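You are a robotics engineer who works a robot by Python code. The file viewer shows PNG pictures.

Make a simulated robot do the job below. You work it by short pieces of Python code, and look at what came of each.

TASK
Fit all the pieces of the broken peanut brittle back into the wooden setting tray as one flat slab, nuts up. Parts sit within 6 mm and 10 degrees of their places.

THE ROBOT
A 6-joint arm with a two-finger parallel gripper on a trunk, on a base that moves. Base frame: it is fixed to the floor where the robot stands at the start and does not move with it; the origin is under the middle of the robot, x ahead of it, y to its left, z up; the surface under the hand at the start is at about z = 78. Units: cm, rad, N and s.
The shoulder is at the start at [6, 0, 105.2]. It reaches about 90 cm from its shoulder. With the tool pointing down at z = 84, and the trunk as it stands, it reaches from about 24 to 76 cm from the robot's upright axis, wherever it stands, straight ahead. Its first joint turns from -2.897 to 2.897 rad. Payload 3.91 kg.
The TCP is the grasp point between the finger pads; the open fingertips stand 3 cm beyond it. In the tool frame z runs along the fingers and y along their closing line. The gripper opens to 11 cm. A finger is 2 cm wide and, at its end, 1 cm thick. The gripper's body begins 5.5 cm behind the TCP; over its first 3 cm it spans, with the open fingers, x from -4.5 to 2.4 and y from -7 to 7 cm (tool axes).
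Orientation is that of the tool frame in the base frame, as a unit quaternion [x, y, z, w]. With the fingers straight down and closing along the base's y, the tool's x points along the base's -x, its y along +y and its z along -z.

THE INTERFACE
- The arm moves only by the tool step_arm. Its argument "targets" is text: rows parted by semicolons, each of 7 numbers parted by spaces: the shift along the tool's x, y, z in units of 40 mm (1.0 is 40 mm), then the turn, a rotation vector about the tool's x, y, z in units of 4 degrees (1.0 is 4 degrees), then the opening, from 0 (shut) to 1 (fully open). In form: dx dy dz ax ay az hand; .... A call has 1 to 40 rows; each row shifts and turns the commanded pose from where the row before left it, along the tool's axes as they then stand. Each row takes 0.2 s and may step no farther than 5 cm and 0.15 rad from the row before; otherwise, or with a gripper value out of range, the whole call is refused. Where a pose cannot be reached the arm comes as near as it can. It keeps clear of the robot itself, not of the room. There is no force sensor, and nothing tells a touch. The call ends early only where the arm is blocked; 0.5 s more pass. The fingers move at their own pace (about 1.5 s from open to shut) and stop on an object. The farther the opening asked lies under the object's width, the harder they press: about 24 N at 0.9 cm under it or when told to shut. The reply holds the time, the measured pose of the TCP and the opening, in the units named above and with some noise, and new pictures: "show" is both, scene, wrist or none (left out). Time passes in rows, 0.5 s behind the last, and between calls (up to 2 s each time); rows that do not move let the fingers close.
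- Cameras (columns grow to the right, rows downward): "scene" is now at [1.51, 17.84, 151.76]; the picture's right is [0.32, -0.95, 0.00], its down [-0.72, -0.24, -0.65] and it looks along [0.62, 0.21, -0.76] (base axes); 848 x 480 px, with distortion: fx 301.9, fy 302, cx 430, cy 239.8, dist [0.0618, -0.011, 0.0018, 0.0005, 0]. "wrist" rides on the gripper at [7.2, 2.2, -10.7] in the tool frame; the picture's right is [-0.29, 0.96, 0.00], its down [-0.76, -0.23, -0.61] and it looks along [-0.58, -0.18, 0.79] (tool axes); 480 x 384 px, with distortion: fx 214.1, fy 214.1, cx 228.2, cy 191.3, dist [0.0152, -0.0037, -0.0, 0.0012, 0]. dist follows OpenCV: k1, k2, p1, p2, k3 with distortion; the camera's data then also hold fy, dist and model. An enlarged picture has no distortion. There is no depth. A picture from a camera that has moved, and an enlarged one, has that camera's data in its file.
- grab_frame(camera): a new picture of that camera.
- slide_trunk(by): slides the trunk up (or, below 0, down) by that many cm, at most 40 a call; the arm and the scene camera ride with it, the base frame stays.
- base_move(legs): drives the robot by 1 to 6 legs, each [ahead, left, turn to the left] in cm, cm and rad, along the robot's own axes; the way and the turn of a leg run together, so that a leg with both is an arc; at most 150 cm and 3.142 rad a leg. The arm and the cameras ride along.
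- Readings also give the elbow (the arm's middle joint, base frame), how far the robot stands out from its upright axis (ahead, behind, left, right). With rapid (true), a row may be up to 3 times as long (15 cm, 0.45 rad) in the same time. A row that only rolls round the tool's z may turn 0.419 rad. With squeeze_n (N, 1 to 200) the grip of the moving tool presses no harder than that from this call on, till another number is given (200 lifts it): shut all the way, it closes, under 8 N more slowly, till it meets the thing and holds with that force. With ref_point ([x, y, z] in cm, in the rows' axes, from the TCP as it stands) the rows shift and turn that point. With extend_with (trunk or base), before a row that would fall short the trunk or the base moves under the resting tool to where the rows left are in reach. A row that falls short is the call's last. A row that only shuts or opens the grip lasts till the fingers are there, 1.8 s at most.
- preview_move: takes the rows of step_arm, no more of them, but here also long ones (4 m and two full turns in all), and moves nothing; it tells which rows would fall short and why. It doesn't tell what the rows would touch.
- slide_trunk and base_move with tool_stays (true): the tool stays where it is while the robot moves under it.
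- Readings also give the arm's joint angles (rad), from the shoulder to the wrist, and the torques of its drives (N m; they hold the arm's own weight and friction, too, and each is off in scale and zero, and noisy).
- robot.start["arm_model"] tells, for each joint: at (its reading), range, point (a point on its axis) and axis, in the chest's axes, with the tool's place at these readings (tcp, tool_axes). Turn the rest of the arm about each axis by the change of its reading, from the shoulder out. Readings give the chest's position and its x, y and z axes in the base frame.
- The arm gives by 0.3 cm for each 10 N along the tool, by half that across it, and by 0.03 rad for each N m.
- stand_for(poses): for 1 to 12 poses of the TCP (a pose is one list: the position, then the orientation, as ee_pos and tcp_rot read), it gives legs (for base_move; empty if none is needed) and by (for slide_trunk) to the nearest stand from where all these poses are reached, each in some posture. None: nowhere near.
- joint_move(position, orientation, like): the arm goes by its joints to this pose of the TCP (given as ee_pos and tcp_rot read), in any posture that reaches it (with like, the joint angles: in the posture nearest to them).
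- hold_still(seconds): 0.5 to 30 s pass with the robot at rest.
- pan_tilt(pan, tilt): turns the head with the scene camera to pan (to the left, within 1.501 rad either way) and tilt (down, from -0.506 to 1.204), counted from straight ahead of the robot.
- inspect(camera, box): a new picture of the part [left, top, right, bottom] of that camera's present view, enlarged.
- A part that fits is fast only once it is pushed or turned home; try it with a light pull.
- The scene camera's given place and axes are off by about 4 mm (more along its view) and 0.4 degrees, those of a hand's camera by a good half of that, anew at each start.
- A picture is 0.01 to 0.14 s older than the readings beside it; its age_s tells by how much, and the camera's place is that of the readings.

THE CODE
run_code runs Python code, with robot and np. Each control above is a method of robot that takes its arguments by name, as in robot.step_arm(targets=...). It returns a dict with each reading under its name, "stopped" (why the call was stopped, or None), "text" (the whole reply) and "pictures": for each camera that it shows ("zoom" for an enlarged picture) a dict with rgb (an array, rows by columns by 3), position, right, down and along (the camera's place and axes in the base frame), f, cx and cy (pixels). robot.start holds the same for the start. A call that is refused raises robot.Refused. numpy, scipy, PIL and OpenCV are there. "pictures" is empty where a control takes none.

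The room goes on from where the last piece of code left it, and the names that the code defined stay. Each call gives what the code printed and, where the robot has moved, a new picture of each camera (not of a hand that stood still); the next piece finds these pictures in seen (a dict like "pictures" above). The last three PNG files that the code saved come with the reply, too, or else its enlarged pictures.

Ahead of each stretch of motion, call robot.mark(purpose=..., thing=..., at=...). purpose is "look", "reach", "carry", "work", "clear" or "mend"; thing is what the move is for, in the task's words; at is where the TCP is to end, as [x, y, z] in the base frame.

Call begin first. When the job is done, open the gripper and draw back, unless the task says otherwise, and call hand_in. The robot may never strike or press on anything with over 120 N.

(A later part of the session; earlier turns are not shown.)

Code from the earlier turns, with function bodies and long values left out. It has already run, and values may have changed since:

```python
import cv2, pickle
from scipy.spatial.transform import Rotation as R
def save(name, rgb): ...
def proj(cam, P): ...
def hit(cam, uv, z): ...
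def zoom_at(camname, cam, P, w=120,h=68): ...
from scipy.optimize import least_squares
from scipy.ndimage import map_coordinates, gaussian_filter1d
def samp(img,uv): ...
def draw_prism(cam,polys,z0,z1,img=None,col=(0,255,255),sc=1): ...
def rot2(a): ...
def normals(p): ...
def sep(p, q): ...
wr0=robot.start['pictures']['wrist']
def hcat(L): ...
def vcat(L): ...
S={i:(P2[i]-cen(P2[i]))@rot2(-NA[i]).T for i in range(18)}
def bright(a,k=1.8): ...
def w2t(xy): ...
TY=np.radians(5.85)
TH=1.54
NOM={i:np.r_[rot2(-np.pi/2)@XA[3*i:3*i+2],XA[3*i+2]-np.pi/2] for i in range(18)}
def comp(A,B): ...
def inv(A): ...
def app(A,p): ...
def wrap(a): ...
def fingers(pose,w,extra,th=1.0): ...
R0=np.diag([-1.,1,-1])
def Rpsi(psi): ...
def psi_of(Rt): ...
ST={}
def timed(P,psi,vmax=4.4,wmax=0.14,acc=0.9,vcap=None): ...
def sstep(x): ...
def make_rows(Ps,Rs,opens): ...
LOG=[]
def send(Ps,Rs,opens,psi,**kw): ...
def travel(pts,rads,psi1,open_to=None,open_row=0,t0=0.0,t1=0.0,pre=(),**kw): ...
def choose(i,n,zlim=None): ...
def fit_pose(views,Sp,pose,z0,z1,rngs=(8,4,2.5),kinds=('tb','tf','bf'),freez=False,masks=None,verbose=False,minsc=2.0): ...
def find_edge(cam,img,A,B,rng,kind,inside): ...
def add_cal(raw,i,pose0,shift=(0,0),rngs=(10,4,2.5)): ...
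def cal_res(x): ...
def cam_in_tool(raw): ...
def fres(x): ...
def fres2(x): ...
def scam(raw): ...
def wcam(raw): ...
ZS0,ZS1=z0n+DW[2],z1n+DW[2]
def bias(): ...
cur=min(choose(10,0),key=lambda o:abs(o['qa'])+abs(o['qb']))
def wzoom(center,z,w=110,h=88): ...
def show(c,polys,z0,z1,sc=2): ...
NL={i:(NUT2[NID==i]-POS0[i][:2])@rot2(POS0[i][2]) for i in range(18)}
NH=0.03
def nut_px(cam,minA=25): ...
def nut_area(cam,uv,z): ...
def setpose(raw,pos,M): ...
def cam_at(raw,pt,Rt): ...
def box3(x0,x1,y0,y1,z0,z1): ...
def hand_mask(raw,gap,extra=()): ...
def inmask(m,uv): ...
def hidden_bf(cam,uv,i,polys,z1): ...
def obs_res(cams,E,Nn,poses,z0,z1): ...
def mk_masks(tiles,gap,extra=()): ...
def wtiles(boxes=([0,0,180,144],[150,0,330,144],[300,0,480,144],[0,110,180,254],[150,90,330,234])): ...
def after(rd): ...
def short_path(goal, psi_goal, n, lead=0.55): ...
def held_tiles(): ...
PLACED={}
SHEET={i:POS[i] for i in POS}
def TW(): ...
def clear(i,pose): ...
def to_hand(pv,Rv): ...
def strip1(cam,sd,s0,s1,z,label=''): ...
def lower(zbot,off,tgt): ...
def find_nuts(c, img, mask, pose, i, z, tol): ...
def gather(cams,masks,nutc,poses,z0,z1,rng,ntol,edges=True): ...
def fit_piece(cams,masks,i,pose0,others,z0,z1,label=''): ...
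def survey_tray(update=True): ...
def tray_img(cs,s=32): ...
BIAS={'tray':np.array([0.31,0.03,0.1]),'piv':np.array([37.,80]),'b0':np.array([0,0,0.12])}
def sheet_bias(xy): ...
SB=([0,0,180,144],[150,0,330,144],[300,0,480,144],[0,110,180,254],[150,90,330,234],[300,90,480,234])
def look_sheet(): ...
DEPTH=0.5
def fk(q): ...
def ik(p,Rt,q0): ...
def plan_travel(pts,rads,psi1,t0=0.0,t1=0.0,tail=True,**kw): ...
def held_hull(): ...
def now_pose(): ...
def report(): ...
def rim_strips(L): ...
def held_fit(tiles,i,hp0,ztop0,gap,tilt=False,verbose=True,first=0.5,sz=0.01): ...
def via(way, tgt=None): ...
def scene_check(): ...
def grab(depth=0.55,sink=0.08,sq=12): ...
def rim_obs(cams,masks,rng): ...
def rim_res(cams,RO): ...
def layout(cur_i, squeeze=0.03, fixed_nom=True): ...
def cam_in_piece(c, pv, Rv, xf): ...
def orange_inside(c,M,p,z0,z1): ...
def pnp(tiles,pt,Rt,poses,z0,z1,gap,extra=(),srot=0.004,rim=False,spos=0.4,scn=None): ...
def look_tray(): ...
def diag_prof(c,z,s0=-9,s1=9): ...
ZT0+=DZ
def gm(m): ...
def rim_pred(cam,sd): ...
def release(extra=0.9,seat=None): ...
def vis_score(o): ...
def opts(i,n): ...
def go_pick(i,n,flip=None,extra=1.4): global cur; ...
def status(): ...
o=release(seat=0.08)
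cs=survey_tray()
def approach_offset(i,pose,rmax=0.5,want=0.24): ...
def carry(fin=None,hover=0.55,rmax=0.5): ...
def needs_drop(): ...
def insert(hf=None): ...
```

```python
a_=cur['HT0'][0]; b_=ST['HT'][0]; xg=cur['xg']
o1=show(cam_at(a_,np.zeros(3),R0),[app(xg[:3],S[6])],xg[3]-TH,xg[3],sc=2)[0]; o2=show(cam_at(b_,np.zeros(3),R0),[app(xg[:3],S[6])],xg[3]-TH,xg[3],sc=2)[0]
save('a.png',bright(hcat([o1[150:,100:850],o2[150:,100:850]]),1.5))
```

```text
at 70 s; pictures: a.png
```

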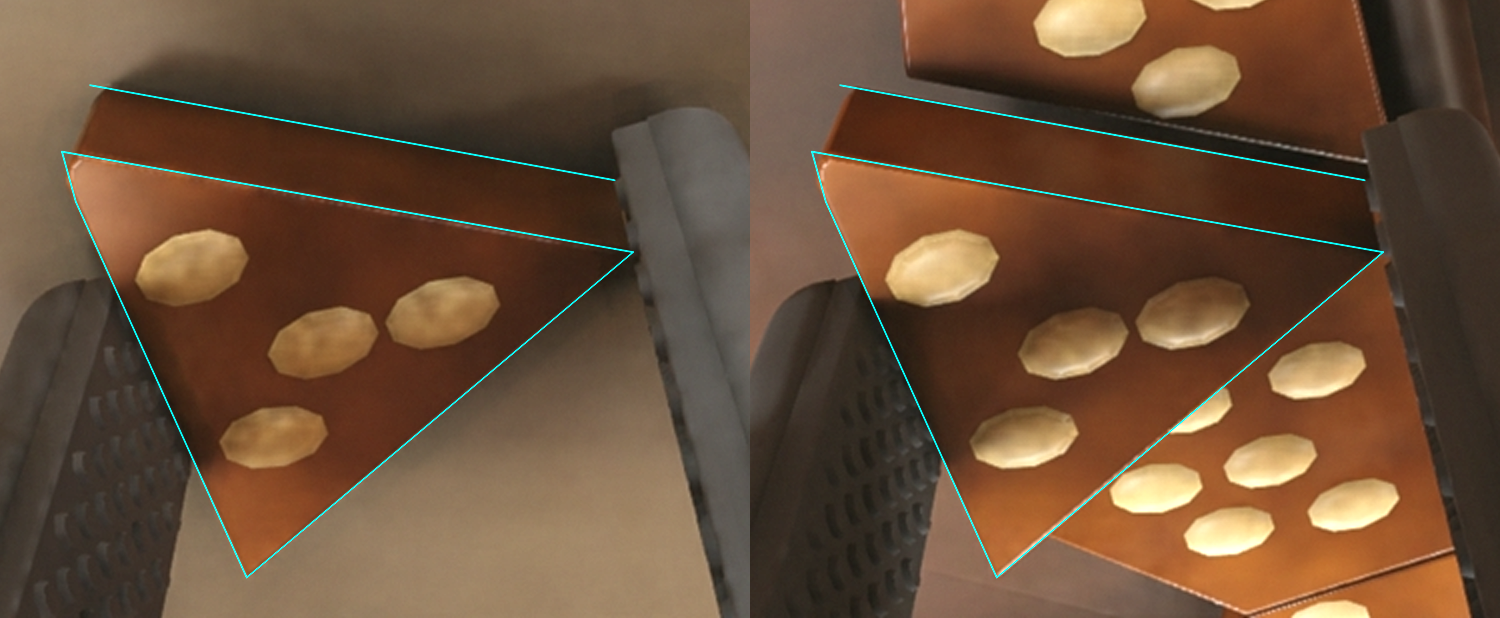

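```python
def slip_check(HT):
    i=cur['i']; xg=cur['xf']; out=[]
    for t in (cur['HT0'][0],HT[0]):
        c=cam_in_piece(cam_at(t,np.zeros(3),R0),np.zeros(3),R0,xg)
        L=find_nuts(c,t['rgb'].astype(np.float32),None,xg[:3],i,xg[3]+NH,0.3); out.append({tuple(np.round(l,2)):hit(c,uv,xg[3]+NH)[:2] for l,uv in L})
    D=np.array([out[1][k]-out[0][k] for k in out[0] if k in out[1]]).reshape(-1,2)
    s=np.median(np.linalg.norm(D,axis=1)) if len(D) else 9; print(' slip',round(float(s),3),'of',len(D),'nuts'); return s
def look_tray():
    i=cur['i']; gap=ST['rd']['finger_gap']; TL=wtiles(SB); HT=held_tiles(); ST['TL']=TL; ST['HT']=HT
    cur['slip']=slip_check(HT)
    if cur['slip']>0.035:
        xf=held_fit(HT+[TL[4]],i,cur['hp'],-3+cur['depth'],gap,tilt=True,sz=0.05); cur['xf']=xf; cur['hp']=xf[:3]; cur['HT0']=HT; cur['depth']=xf[3]+3
    sc=robot.grab_frame(camera='scene')['pictures']['scene']; zz=scam(zoom_at('scene',sc,np.r_[cur['tgt'][:2],ZT0+1.5],90,54))
    ST['pv'],ST['Rv']=pnp(TL,ST['pv'],ST['R'],PLACED,ZT0,ZT0+TH,gap,extra=[held_hull()],rim=True,spos=0.2,scn=zz)
    report(); (top,zt_),(bot,zb_)=now_pose()
    o2=draw_prism(zz,[app(top,S[i])],zb_,zt_,img=bright(zz['rgb'],1.3),col=(255,255,0)); o2=draw_prism(zz,[app(p,S[j]) for j,p in PLACED.items()],ZT0+TH-.001,ZT0+TH,img=o2)
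    ST['dbg']=hcat([ST['dbg'],o2[:,130:720]])
cur['xf']=cur['xg'].copy(); cur['hp']=cur['xf'][:3]
look_tray()
assert ST['pnp_n']>30 and cur['slip']<0.035
insert(); save('a.png',ST['dbg'])
```

```text
slip 0.058 of 4 nuts
 held d [-0.015  0.017 -0.006  0.072 -0.002  0.039] depth 0.556 nuts 4 n 37 inl 32 med 0.0067
 pnp d [-0.007  0.019 -0.045] [-0.001   0.0044 -0.0004] nuts 14 n 54 inl 50 med 0.0061 sd [0.014 0.016 0.015] ids [4, 10, 13]
  scene nuts 3 n 17 med 0.011
  rims {0: (14, -0.007, 0.004, 0.07), 3: (5, 0.011, 0.005, -0.03)}
 now-target [ 0.424  0.239 -0.006] bottom over floor 2.14 tips over tops 1.58 gaps {10: 0.407, 4: -0.099, 'rim3': 0.382} bias [ 0.362 -0.133  0.103]
Traceback (most recent call last):
  File "code54", line 21, in <module>
    assert ST['pnp_n']>30 and cur['slip']<0.035
           ^^^^^^^^^^^^^^^^^^^^^^^^^^^^^^^^^^^^
AssertionError
at 70 s; pictures: 308_zoom.png, 309_zoom.png, 311_zoom.png
```

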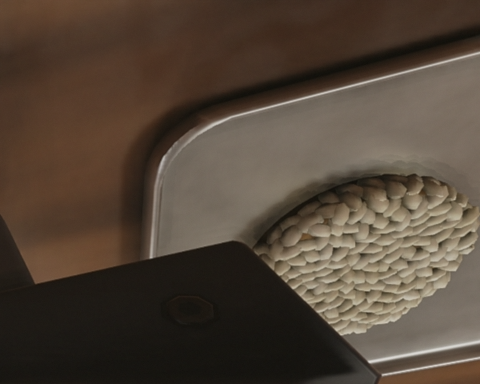

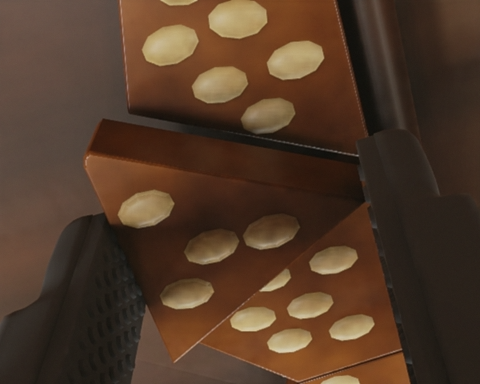

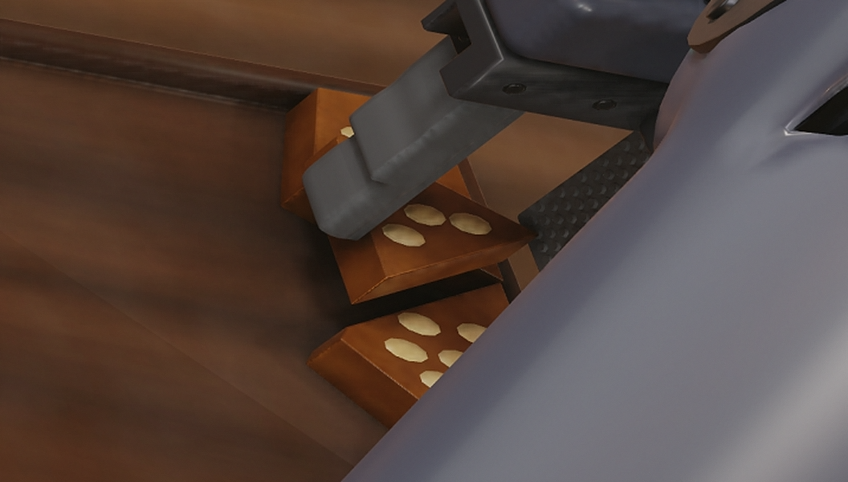

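```python
TH_=np.linspace(0,2*np.pi,32,endpoint=False); RR_=np.arange(0.14,0.72,0.012)
def refine_nut(c,img,mask,w,z):
    for it in range(2):
        Q=np.stack([w[0]+np.cos(TH_)[:,None]*RR_,w[1]+np.sin(TH_)[:,None]*RR_,np.full((32,len(RR_)),z)],-1); uv=proj(c,Q); o=samp(img,uv)
        f=np.log(o[...,1]+20)+2.0*(o[...,1]-0.5*o[...,0]-0.35*o[...,2])/(o[...,0]+40)
        g=gaussian_filter1d(f,1.8,axis=1,order=1,mode='nearest'); k=g[:,3:-3].argmin(1)+3; r_=RR_[k]
        P=np.c_[np.cos(TH_)*r_,np.sin(TH_)*r_]; ok=np.ones(32,bool)
        H,W=img.shape[:2]; ue=uv[np.arange(32),k]; ok&=(ue.min(1)>1)&(ue[:,0]<W-2)&(ue[:,1]<H-2)
        if mask is not None: ok&=samp(mask,ue[None])[0]==0
        ok0=ok.copy()
        for rep in range(4):
            if ok.sum()<24: return None
            Am=np.c_[P[:,0]**2,P[:,0]*P[:,1],P[:,1]**2,P[:,0],P[:,1]]; s=np.linalg.lstsq(Am[ok],np.ones(ok.sum()),rcond=None)[0]; e=(Am@s-1)*r_/2
            ok=ok0&(abs(e)<max(0.03,0.09/(rep+1)))
        M=np.array([[s[0],s[1]/2],[s[1]/2,s[2]]]); ev=np.linalg.eigvalsh(M)
        if ev[0]<=0: return None
        d=-0.5*np.linalg.solve(M,s[3:]); ax=np.sqrt((1+d@M@d)/ev); w=w+d
    if ok.sum()<25 or not(0.42<ax[0]<0.6 and 0.26<ax[1]<0.4): return None
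    return w
def find_nuts(c,img,mask,pose,i,z,tol):
    out=[]; p=app(pose,S[i]); n=normals(p); H,W=img.shape[:2]; gg=np.arange(-0.9,0.901,0.03); GX,GY=np.meshgrid(gg,gg,indexing='ij'); RR=np.hypot(GX,GY)
    for l in NL[i]:
        w=app(pose,l); P=np.r_[w,z]
        if (P-c['position'])@c['along']<3: continue
        u=proj(c,P)
        if not(8<u[0]<W-8 and 8<u[1]<H-8) or (mask is not None and inmask(mask,u)): continue
        w0=w
        if tol>0.16:
            Q=np.stack([w[0]+GX,w[1]+GY,np.full_like(GX,z)],-1); uv=proj(c,Q); o=samp(img,uv)
            f=(o[...,1]-0.5*o[...,0]-0.35*o[...,2])/(o[...,0]+40)*((o[...,0]>1.15*o[...,2])*0.7+0.3)
            f=cv2.GaussianBlur(f,(0,0),7); f[RR>tol]=-9; k=np.unravel_index(f.argmax(),f.shape); w0=w+[GX[k],GY[k]]
        w1=refine_nut(c,img,mask,w0,z)
        if w1 is not None and np.linalg.norm(w1-w)<tol: out.append((l,proj(c,np.r_[w1,z])))
    return out
cur['xf']=cur['xg'].copy(); cur['hp']=cur['xf'][:3]; cur['depth']=cur['xf'][3]+3; cur['HT0']=[a_]
look_tray()
save('a.png',ST['dbg'])
```

```text
slip 0.005 of 4 nuts
 pnp d [ 0.011 -0.005  0.039] [-0.0002  0.0044  0.0005] nuts 17 n 59 inl 57 med 0.0046 sd [0.013 0.016 0.016] ids [4, 10, 13]
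  scene nuts 3 n 21 med 0.023
  rims {0: (14, -0.001, 0.006, 0.07), 3: (5, 0.01, 0.004, -0.03)}
 now-target [0.417 0.252 0.001] bottom over floor 2.1 tips over tops 1.62 gaps {10: 0.377, 4: -0.049, 'rim3': 0.388} bias [ 0.372 -0.138  0.142]
at 70 s; pictures: a.png
```

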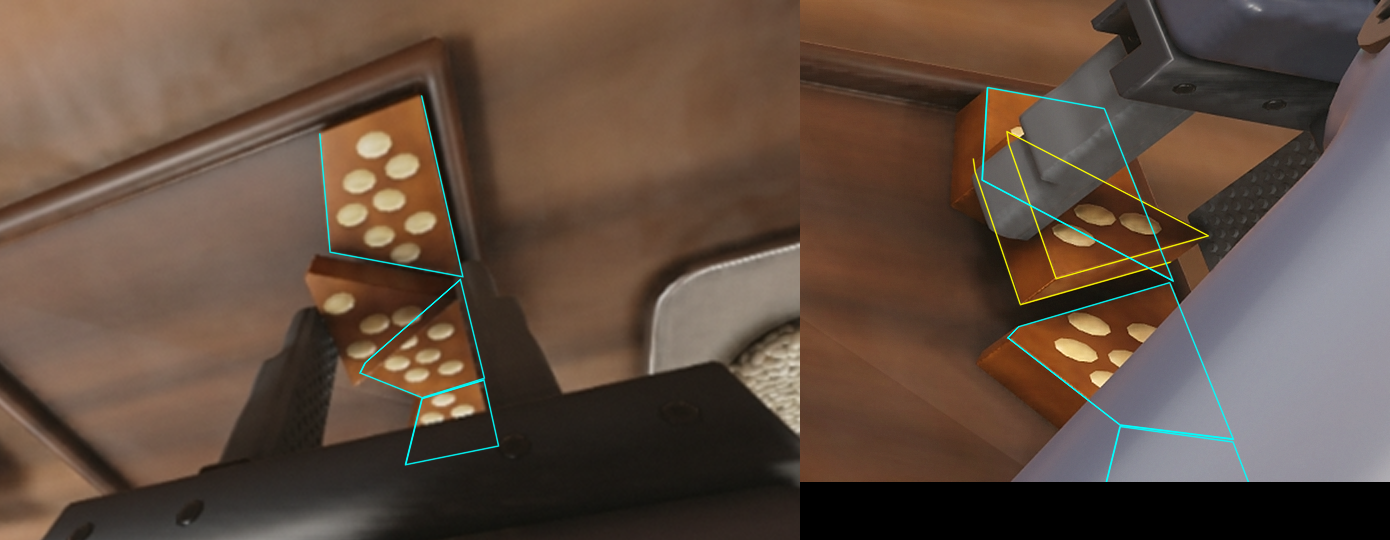

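```python
insert(); save('a.png',ST['dbg'])
```

```text
shift [-0.418 -0.249 -1.415] -0.0005
t 71.8 stopped None ee [62.2, 2.58, 83.74] ee-cmd [ 0.17  0.06 -0.09] gap 4.57 q [0.593, 1.267, 0.0, 0.66, -0.003, 1.215, 2.457]
 slip 0.007 of 4 nuts
 pnp d [ 0.027  0.279 -0.007] [-0.0012  0.0025  0.001 ] nuts 16 n 48 inl 48 med 0.0033 sd [0.01  0.012 0.014] ids [4, 10]
  scene nuts 3 n 20 med 0.007
  rims {0: (12, 0.009, 0.007, 0.05), 3: (5, 0.02, 0.005, -0.03)}
 now-target [0.032 0.279 0.   ] bottom over floor 0.68 tips over tops 0.2 gaps {10: 0.073, 4: 0.315, 'rim3': 0.453} bias [0.4   0.141 0.135]
at 72 s; pictures: scene, wrist, a.png
```

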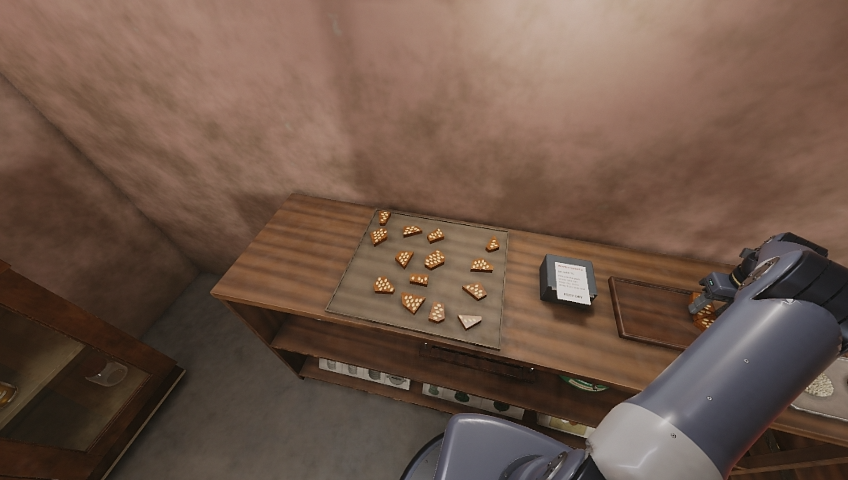

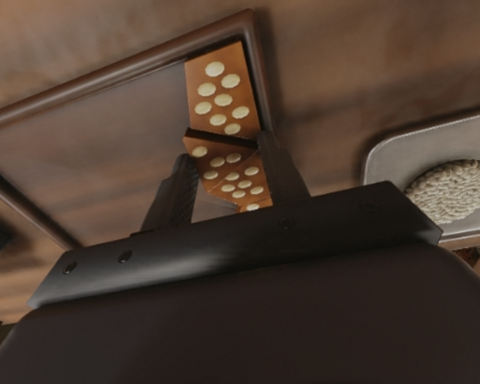

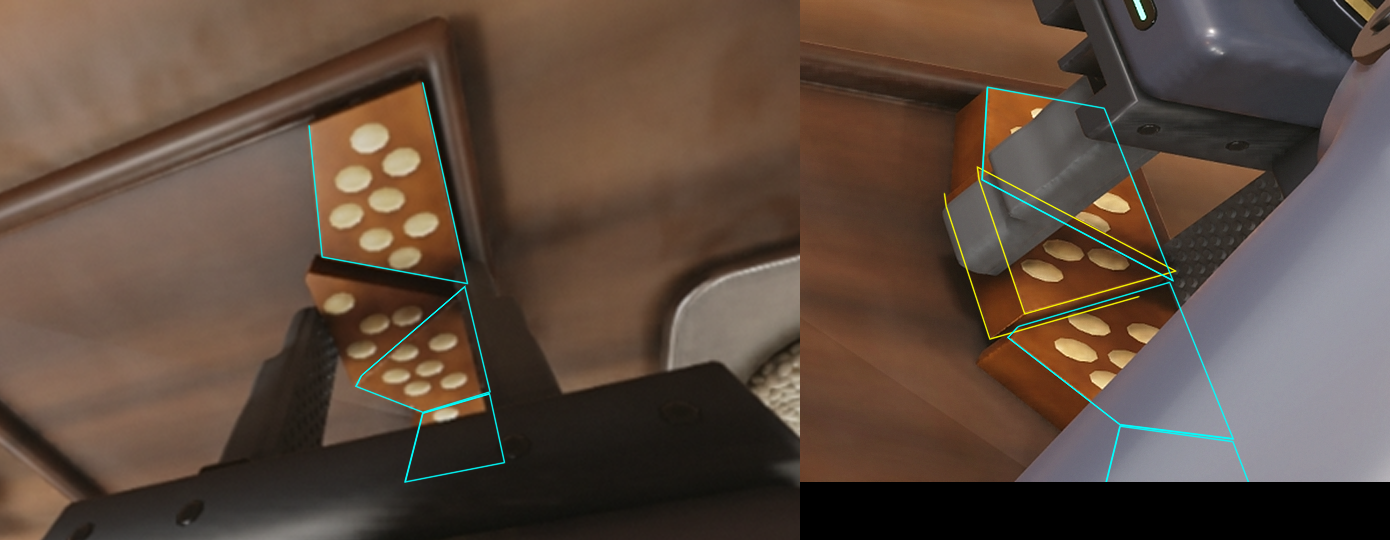

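```python
prev=None
for k,(p,Rt,cp,cR,ee,qt,q) in enumerate(LOG):
    qi=ik(p,Rt,q); d=(qi-prev)*1000 if prev is not None else qi*0; prev=qi
    print(k,np.round(p,2),'err',np.round((np.array(q)-qi)*1000,0)[[0,1,3,4,5,6]],'dcmd',np.round(d,0)[[0,1,3,5,6]],'ee',np.round(np.array(ee)-p,2))
print(ST['rd']['joint torques'])
```

```text
0 [36.55 88.68 85.89] err [  9. -15.  22.  -0.  -9.  -5.] dcmd [-0.  0.  0.  0. -0.] ee [ 0.07 -0.21  0.18]
1 [37.52 80.21 84.5 ] err [  4. -10.  14.   3.  -9.  -1.] dcmd [  98. -116.  301. -185.  -74.] ee [-0.15 -0.12 -0.04]
2 [37.54 80.11 82.76] err [  5.  -7.  15.   3. -11.   1.] dcmd [  1.  34.   1. -35.  -3.] ee [-0.28 -0.21 -0.13]
3 [37.54 80.11 82.76] err [ 5. -8. 17.  2. -9.  1.] dcmd [-0. -0.  0. -0.  0.] ee [-0.11 -0.15 -0.18]
4 [59.55  2.42 85.34] err [ 6. -4.  3. -1. -1. -1.] dcmd [1582.  220. -574.  353.   70.] ee [ 0.03 -0.05 -0.01]
5 [59.11  2.28 83.29] err [ 6. -5.  9. -1. -6. -6.] dcmd [  6.  25.  16. -42.  -2.] ee [ 0.02 -0.05 -0.12]
6 [48.73 67.26 84.54] err [  6. -11.  10.  -5.  -2.   0.] dcmd [-1246.  -307.   613.  -306.  3207.] ee [ 0.01 -0.03  0.14]
7 [48.64 67.17 82.74] err [ 5. -6. 12.  2. -6. -3.] dcmd [  0.  35.   3. -39.   3.] ee [-0.04  0.03 -0.08]
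8 [53.88  1.06 85.19] err [10. -1.  0.  1.  2. -4.] dcmd [ 1315.   150.  -426.   276. -2835.] ee [-0.16 -0.19 -0.05]
9 [54.29  1.26 84.3 ] err [ 6. -1.  3. -1. -0. -0.] dcmd [ -7.  20. -10. -10.  -3.] ee [-0.03 -0.09 -0.01]
10 [54.17  1.2  83.19] err [ 8. -4.  4. -1.  1. -0.] dcmd [  2.  18.   2. -20.  -2.] ee [-0.1  -0.11  0.02]
11 [54.17  1.2  83.19] err [ 6. -5.  4. -1.  2.  2.] dcmd [-0.  0. -0. -0.  0.] ee [-0.06 -0.06  0.03]
12 [68.44 67.85 84.54] err [  6. -17.  27.  -2.  -6.   3.] dcmd [-1144.   216.  -504.   288.   696.] ee [-0.28 -0.17  0.12]
13 [68.5  67.76 82.8 ] err [  6. -19.  34.   0. -15.  -5.] dcmd [  2.  28.  -4. -24.  -3.] ee [-0.31 -0.08 -0.02]
14 [66.12  1.7  85.42] err [  7. -12.  23.   1. -13.  -6.] dcmd [1025.   40. -165.  125. 1040.] ee [-0.05 -0.18 -0.07]
15 [66.17  1.65 83.3 ] err [  8. -12.  18.   1.  -8.  -3.] dcmd [  0.  35.  -9. -26.   6.] ee [-0.07  0.02  0.03]
16 [66.19  1.57 83.18] err [  7. -13.  22.   1.  -8.  -1.] dcmd [ 1.  5. -8.  2. -3.] ee [-0.1  -0.01 -0.02]
17 [50.31 89.51 84.54] err [  3. -19.  33.  -2. -19.   4.] dcmd [-1458.  -138.   248.  -110.  -881.] ee [-0.23 -0.12  0.03]
18 [50.28 89.48 82.92] err [  7. -16.  32.  -2. -13.  -6.] dcmd [ -0.  24.   1. -25.  -3.] ee [-0.07 -0.22 -0.12]
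19 [62.45  2.77 85.24] err [ 6. -4.  0. -2.  1. -1.] dcmd [1474.  -81.   95.  -14. 1960.] ee [ 0.05 -0.08  0.12]
20 [62.03  2.52 83.83] err [ 2. -3.  4. -2. -0.  1.] dcmd [  7.  15.  15. -30.  -6.] ee [ 0.17  0.06 -0.09]
[-0.65, -23.88, 0.44, -5.99, -0.08, 0.06, -0.23]
at 72 s; pictures: none, as the robot has not moved
```

```python
def seat(h=None,frac=1.0,tgt=None):
    (top,zt_),(bot,zb_)=now_pose(); n0=((top+bot)/2-cur['tgt'])[:2]@rot2(TY); h=cur['hf'] if h is None else h
    e=n0*(1-frac); via([(*((n0+e)/2),(h+zb_-ZT0)/2),(*e,h)]); look_tray()
seat(h=0.64,frac=0.95); save('a.png',ST['dbg'])
```

```text
shift [-0.032 -0.262 -0.037] -0.0005
t 72.5 stopped None ee [62.11, 2.2, 83.88] ee-cmd [ 0.11 -0.06  0.09] gap 4.57 q [0.6, 1.271, 0.0, 0.653, -0.003, 1.216, 2.452]
 slip 0.005 of 4 nuts
 pnp d [-0.122 -0.09  -0.099] [-0.002  -0.0005  0.0028] nuts 11 n 38 inl 38 med 0.0049 sd [0.011 0.015 0.02 ] ids [4, 10]
  scene nuts 0 n 10 med 0.015
  rims {0: (11, 0.015, 0.014, 0.03), 3: (3, -0.005, 0.002, -0.01)}
 now-target [-0.116 -0.075  0.002] bottom over floor 0.54 tips over tops 0.06 gaps {10: -0.239, 4: 0.307, 'rim3': 0.115} bias [0.278 0.051 0.037]
at 72 s; pictures: scene, wrist, a.png
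```

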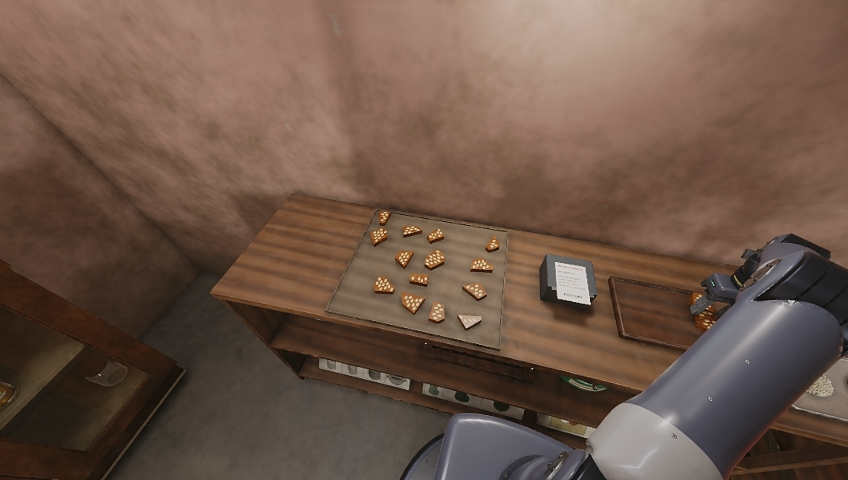

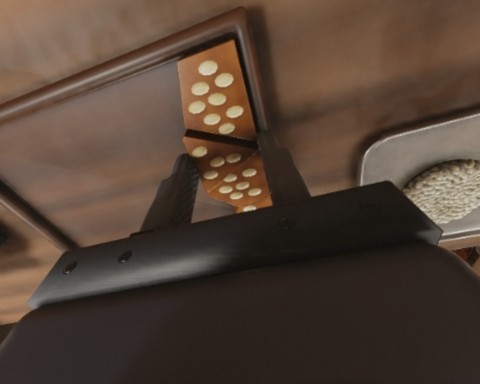

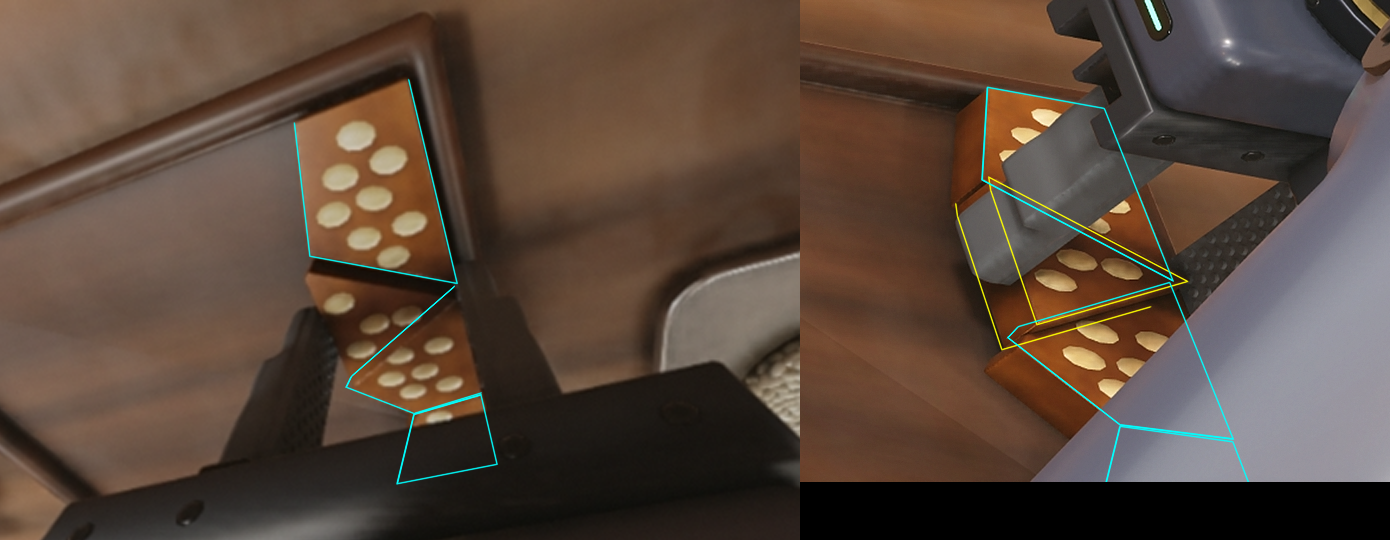

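```python
def fit_piece(cams,masks,i,pose0,others,z0,z1,label=''):
    x=np.array(pose0,float); polys={j:app(p,S[j]) for j,p in others.items() if j!=i}
    for rng,ntol,ed in ((0,0.5,False),(0,0.25,False),(3.5,0.12,True),(2.5,0.08,True)):
        E,Nn=gather(cams,masks,None,{i:x},z0,z1,rng,ntol,ed)
        E=[(t,j,[m for m in M if not(m[1]=='bf' and hidden_bf(cams[t],m[2],i,polys,z1))]) for t,j,M in E]; E=[e for e in E if e[2]]
        f=lambda x: np.r_[obs_res(cams,E,Nn,{i:x},z0,z1)/(0.015 if ed else 0.04),(x-pose0)/[.4,.4,.1]]
        s_=least_squares(f,x,loss='cauchy' if ed else 'soft_l1',x_scale=[.1,.1,.02]); x=s_.x
    rr=s_.fun[:-3]*0.015; sd=np.sqrt(np.diag(np.linalg.inv(s_.jac.T@s_.jac)))
    return dict(pose=x,nuts=len(Nn),n=len(rr),inl=int((abs(rr)<0.03).sum()),sd=sd,ok=bool(len(rr)>=10 and (abs(rr)<0.03).mean()>0.7 and sd[:2].max()<0.03 and len(Nn)>=1))
BIAS_T=np.array([0.25,0.0,0.13])
o=release(); BIAS['tray']=BIAS_T.copy(); save('b.png',ST['dbg'])
assert o['ok']
go_pick(9,0)
cs=survey_tray(); status(); save('a.png',hcat([ST['dbg'][:,100:800],tray_img(cs,26)]))
```

```text
t 73.0 stopped None ee [62.05, 2.1, 83.79] ee-cmd [ 0.05 -0.16  0.  ] gap 5.48 q [0.6, 1.274, 0.0, 0.648, -0.003, 1.22, 2.45]
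 after release [0.12  0.038 0.006] 8 58 53 True
 option [59.57 58.21 -1.3 ] [56.26  4.5  -2.71] q7 1.67 2.09 vis 12 camwall 2.9
 option [59.57 58.21  1.84] [56.26  4.5   0.43] q7 -1.47 -1.05 vis 6 camwall 6.1
rows 22
t 78.5 stopped None ee [59.33, 57.93, 84.53] ee-cmd [-0.14 -0.24 -0.01] gap 5.48 q [-0.363, 0.995, 0.0, 1.213, 0.0, 0.932, 1.665]
 pnp d [-0.039 -0.102 -0.05 ] [-0.0011  0.0028  0.001 ] nuts 26 n 166 inl 166 med 0.0036 sd [0.006 0.009 0.006] ids [5, 9, 14, 17]
 piece 9 [-0.001  0.    -0.001] 13 66 66 True
 finger room (np.float64(2.12), 5)
 tray 10 moved [-0.25  -0.182 -0.002] 10 63 62 True
 tray 13 moved [-0.255 -0.091  0.011] 11 62 59 True
 tray 6 moved [-0.046 -0.115 -0.005] 8 64 64 True
 gaps 6 {10: 0.095, 4: 0.21, 'rim3': 0.04}
{10: [-0.12, -0.14, 0.0], 13: [-0.03, 0.01, -0.0], 4: [-0.03, -0.11, -0.0], 6: [-0.16, -0.19, 0.0]}
at 78 s; pictures: scene, wrist, b.png, a.png
```

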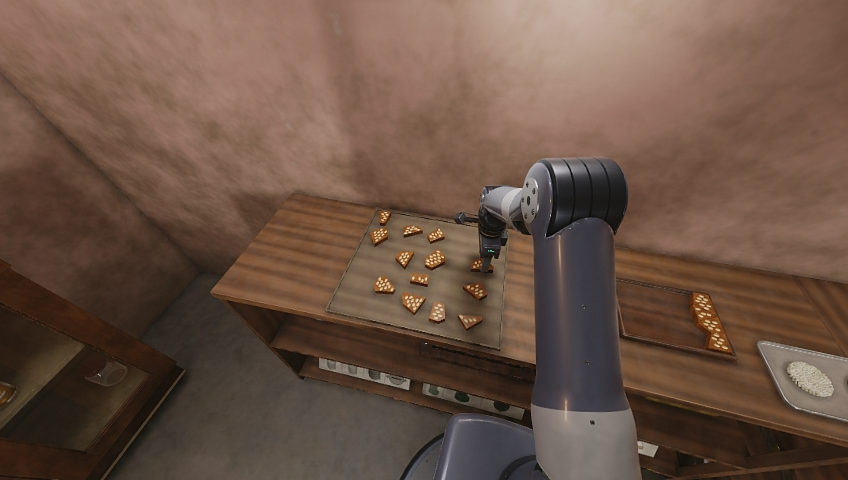

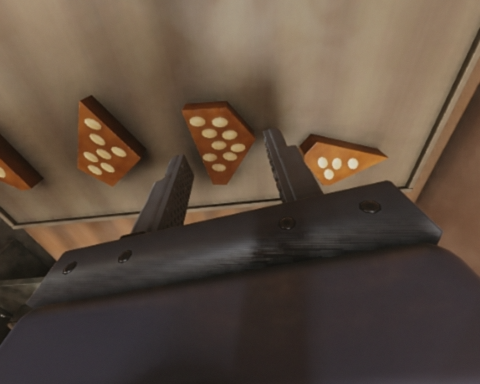

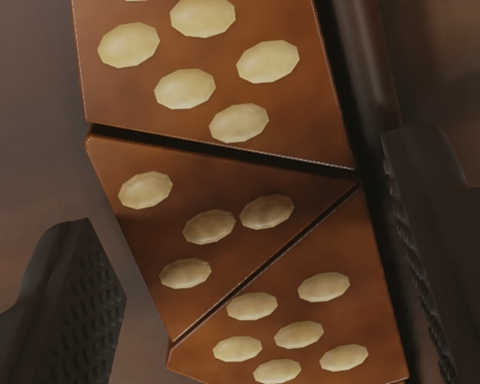

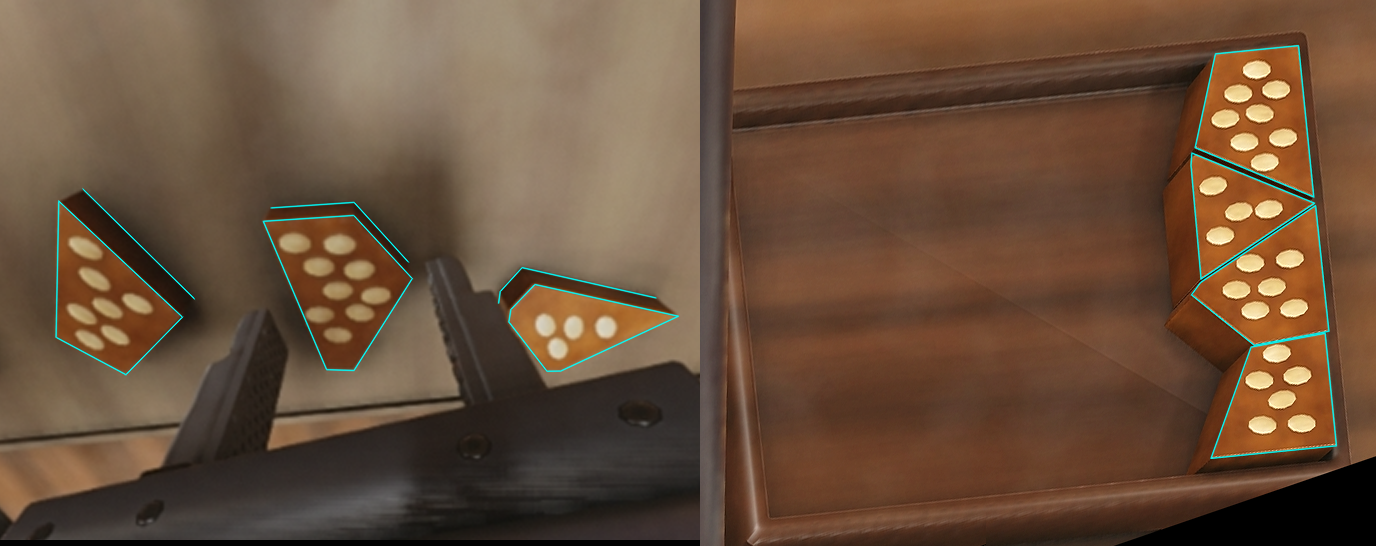

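```python
def good(): return ST['pnp_n']>25 and ST['pnp_n']>0.8*ST['pnp_all'] and cur['slip']<0.035 and ST['pnp_sd'][:3].max()<0.04
assert grab(0.5)
carry(fin=(0.0,-0.1)); d1=ST['dbg']; save('a.png',d1)
assert good()
insert(); save('a.png',vcat([d1,ST['dbg']]))
```

```text
t 80.4 stopped None ee [59.5, 58.11, 82.92] ee-cmd [-0.01 -0.16 -0.05] gap 4.25 q [-0.367, 1.028, 0.0, 1.206, -0.002, 0.911, 1.669]
 pnp d [0.017 0.026 0.03 ] [-0.0019  0.0056  0.0019] nuts 9 n 87 inl 87 med 0.0026 sd [0.01  0.011 0.009] ids [5, 14, 17]
 held d [ 0.095 -0.001 -0.002  0.    -0.001  0.006] depth 0.39 nuts 8 n 37 inl 37 med 0.0052
 width 4.31 gap 4.25
target [-0.  -0.1  0. ] {10: 0.09, 13: 0.054, 'rim2': 0.127} entry [0.11 0.39] {10: 0.283, 13: 0.449, 'rim2': 0.235}
rows 22
t 85.7 stopped None ee [56.32, 4.62, 85.34] ee-cmd [ 0.14 -0.22  0.  ] gap 4.25 q [0.621, 1.077, 0.0, 1.009, 0.0, 1.061, 2.087]
 slip 0.004 of 9 nuts
 pnp d [ 0.098 -0.161  0.026] [0.0023 0.0045 0.0046] nuts 15 n 85 inl 83 med 0.0034 sd [0.014 0.012 0.012] ids [4, 6, 10, 13]
  scene nuts 4 n 31 med 0.01
  rims {2: (5, -0.022, 0.007, -0.67), 3: (14, 0.059, 0.017, -0.33)}
 now-target [0.151 0.239 0.005] bottom over floor 2.12 tips over tops 1.73 gaps {10: 0.119, 13: 0.326, 'rim2': 0.305} bias [ 0.348 -0.161  0.156]
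 shift [-0.154 -0.244 -1.528] -0.0046
t 87.3 stopped None ee [56.1, 4.51, 83.8] ee-cmd [ 0.08 -0.08 -0.01] gap 4.25 q [0.627, 1.101, 0.0, 1.014, 0.0, 1.031, 2.084]
 slip 0.004 of 9 nuts
 pnp d [-0.101  0.164  0.019] [0.0022 0.0037 0.0087] nuts 15 n 87 inl 87 med 0.0048 sd [0.011 0.01  0.011] ids [4, 6, 10, 13]
  scene nuts 4 n 30 med 0.006
  rims {2: (4, -0.015, 0.004, -0.72), 3: (11, 0.07, 0.02, -0.36)}
 now-target [-0.101  0.159  0.004] bottom over floor 0.61 tips over tops 0.22 gaps {10: 0.266, 13: 0.168, 'rim2': 0.046} bias [0.247 0.003 0.174]
at 87 s; pictures: scene, wrist, a.png
```

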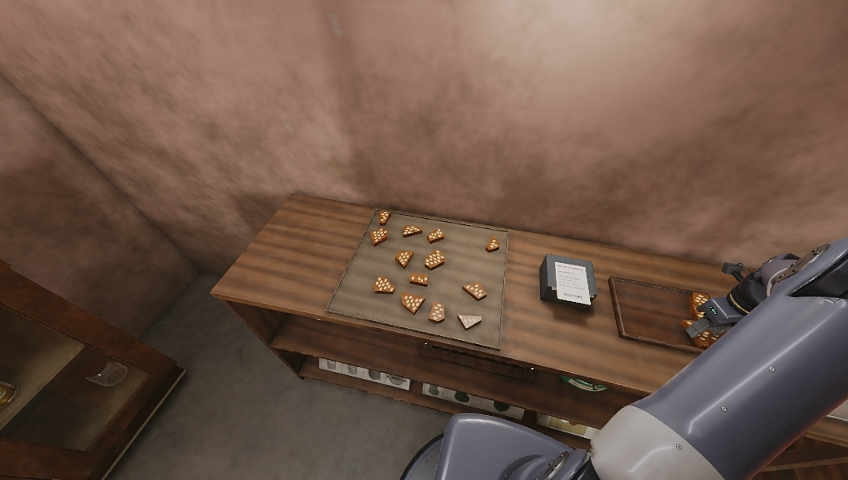

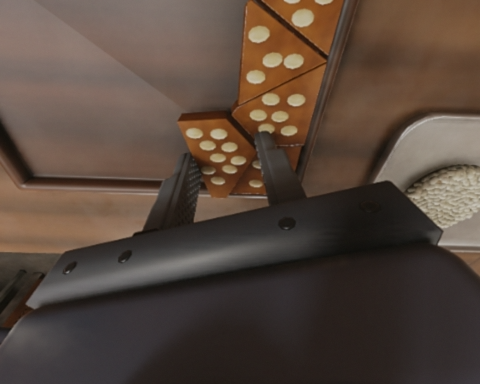

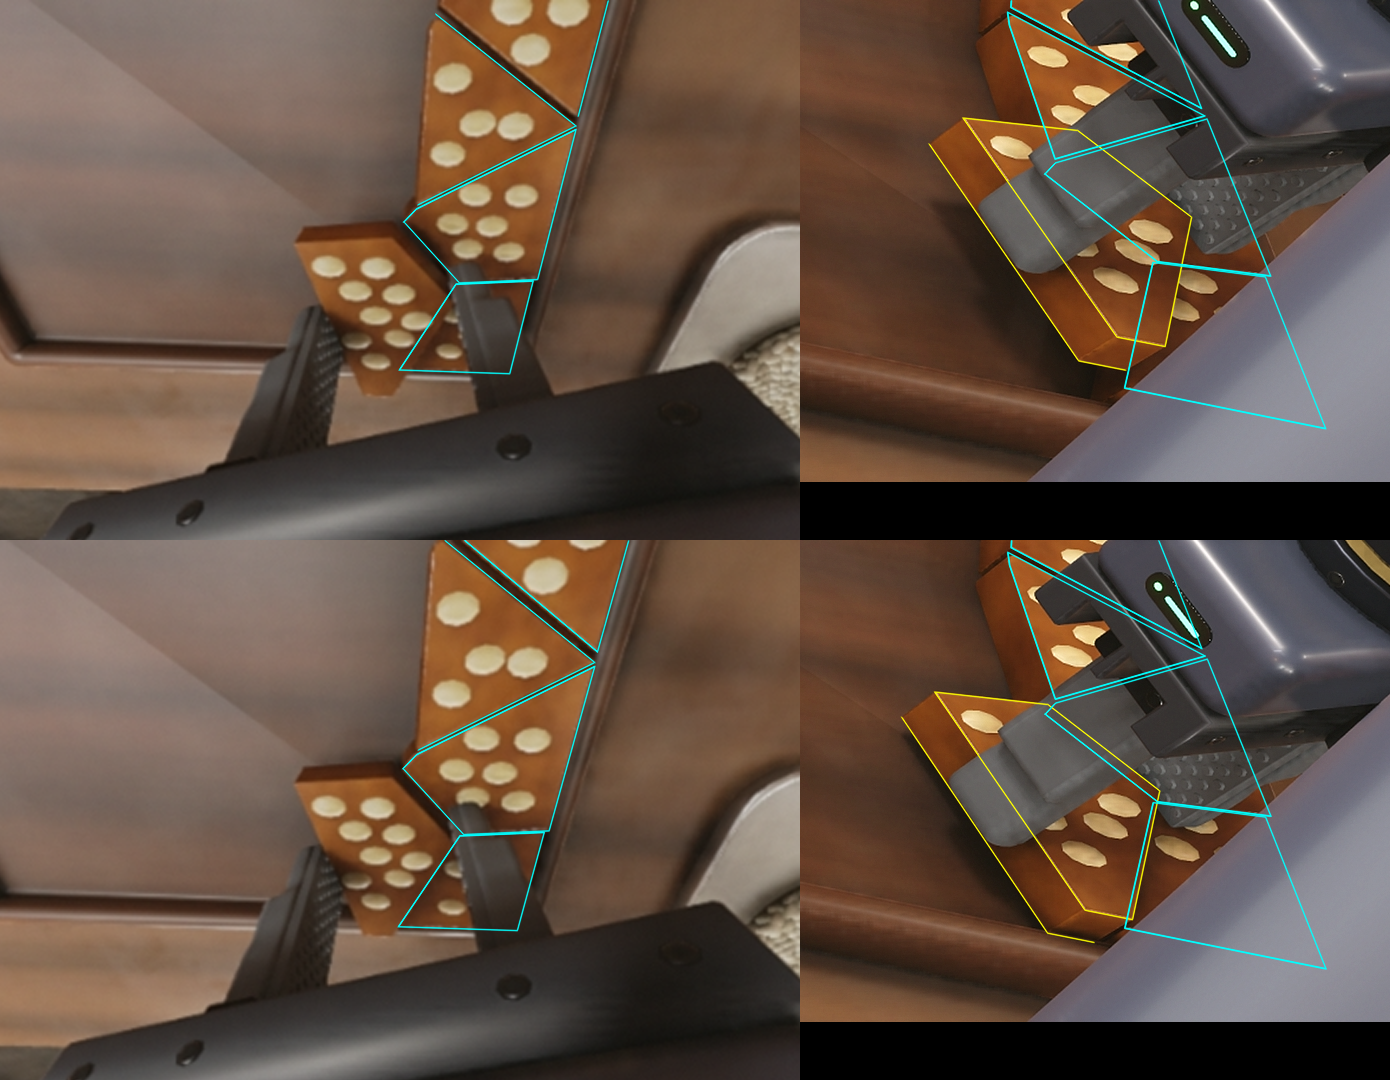

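```python
o=release(seat=0.53); BIAS['tray']=BIAS_T.copy(); save('b.png',ST['dbg'])
assert o['ok']
go_pick(5,0)
cs=survey_tray(); status(); save('a.png',hcat([ST['dbg'][:,100:800],tray_img(cs,26)]))
```

```text
seat [ 0.098 -0.163 -0.079] -0.0041
t 88.2 stopped None ee [56.29, 4.46, 83.79] ee-cmd [0.17 0.03 0.06] gap 5.26 q [0.623, 1.103, 0.0, 1.011, -0.007, 1.028, 2.098]
 after release [-0.053  0.012  0.003] 20 95 95 True
 option [67.96 56.17  2.89] [60.41  6.2   2.39] q7 -2.6 -2.95 vis 27 camwall 21.6
 option [67.96 56.17 -0.25] [60.41  6.2  -0.75] q7 0.54 0.19 vis 16 camwall 3.7
rows 26
t 94.5 stopped None ee [67.61, 56.16, 84.4] ee-cmd [-0.25  0.05 -0.14] gap 5.26 q [-0.286, 1.168, 0.0, 0.85, 0.002, 1.124, 0.531]
 pnp d [-0.136  0.146 -0.095] [-0.0007 -0.0011  0.003 ] nuts 5 n 28 inl 27 med 0.0044 sd [0.02  0.021 0.042] ids [5]
 piece 5 [-0.    -0.001 -0.004] 5 28 28 True
 finger room (9, -1)
 tray 9 moved [ 0.082  0.035 -0.007] 18 91 90 True
 gaps 9 {10: 0.104, 13: 0.111, 'rim2': 0.156}
{10: [-0.11, -0.14, 0.0], 13: [-0.03, 0.01, -0.0], 4: [-0.03, -0.1, -0.0], 6: [-0.16, -0.18, 0.0], 9: [0.03, -0.06, -0.0]}
at 95 s; pictures: scene, wrist, b.png, a.png
```

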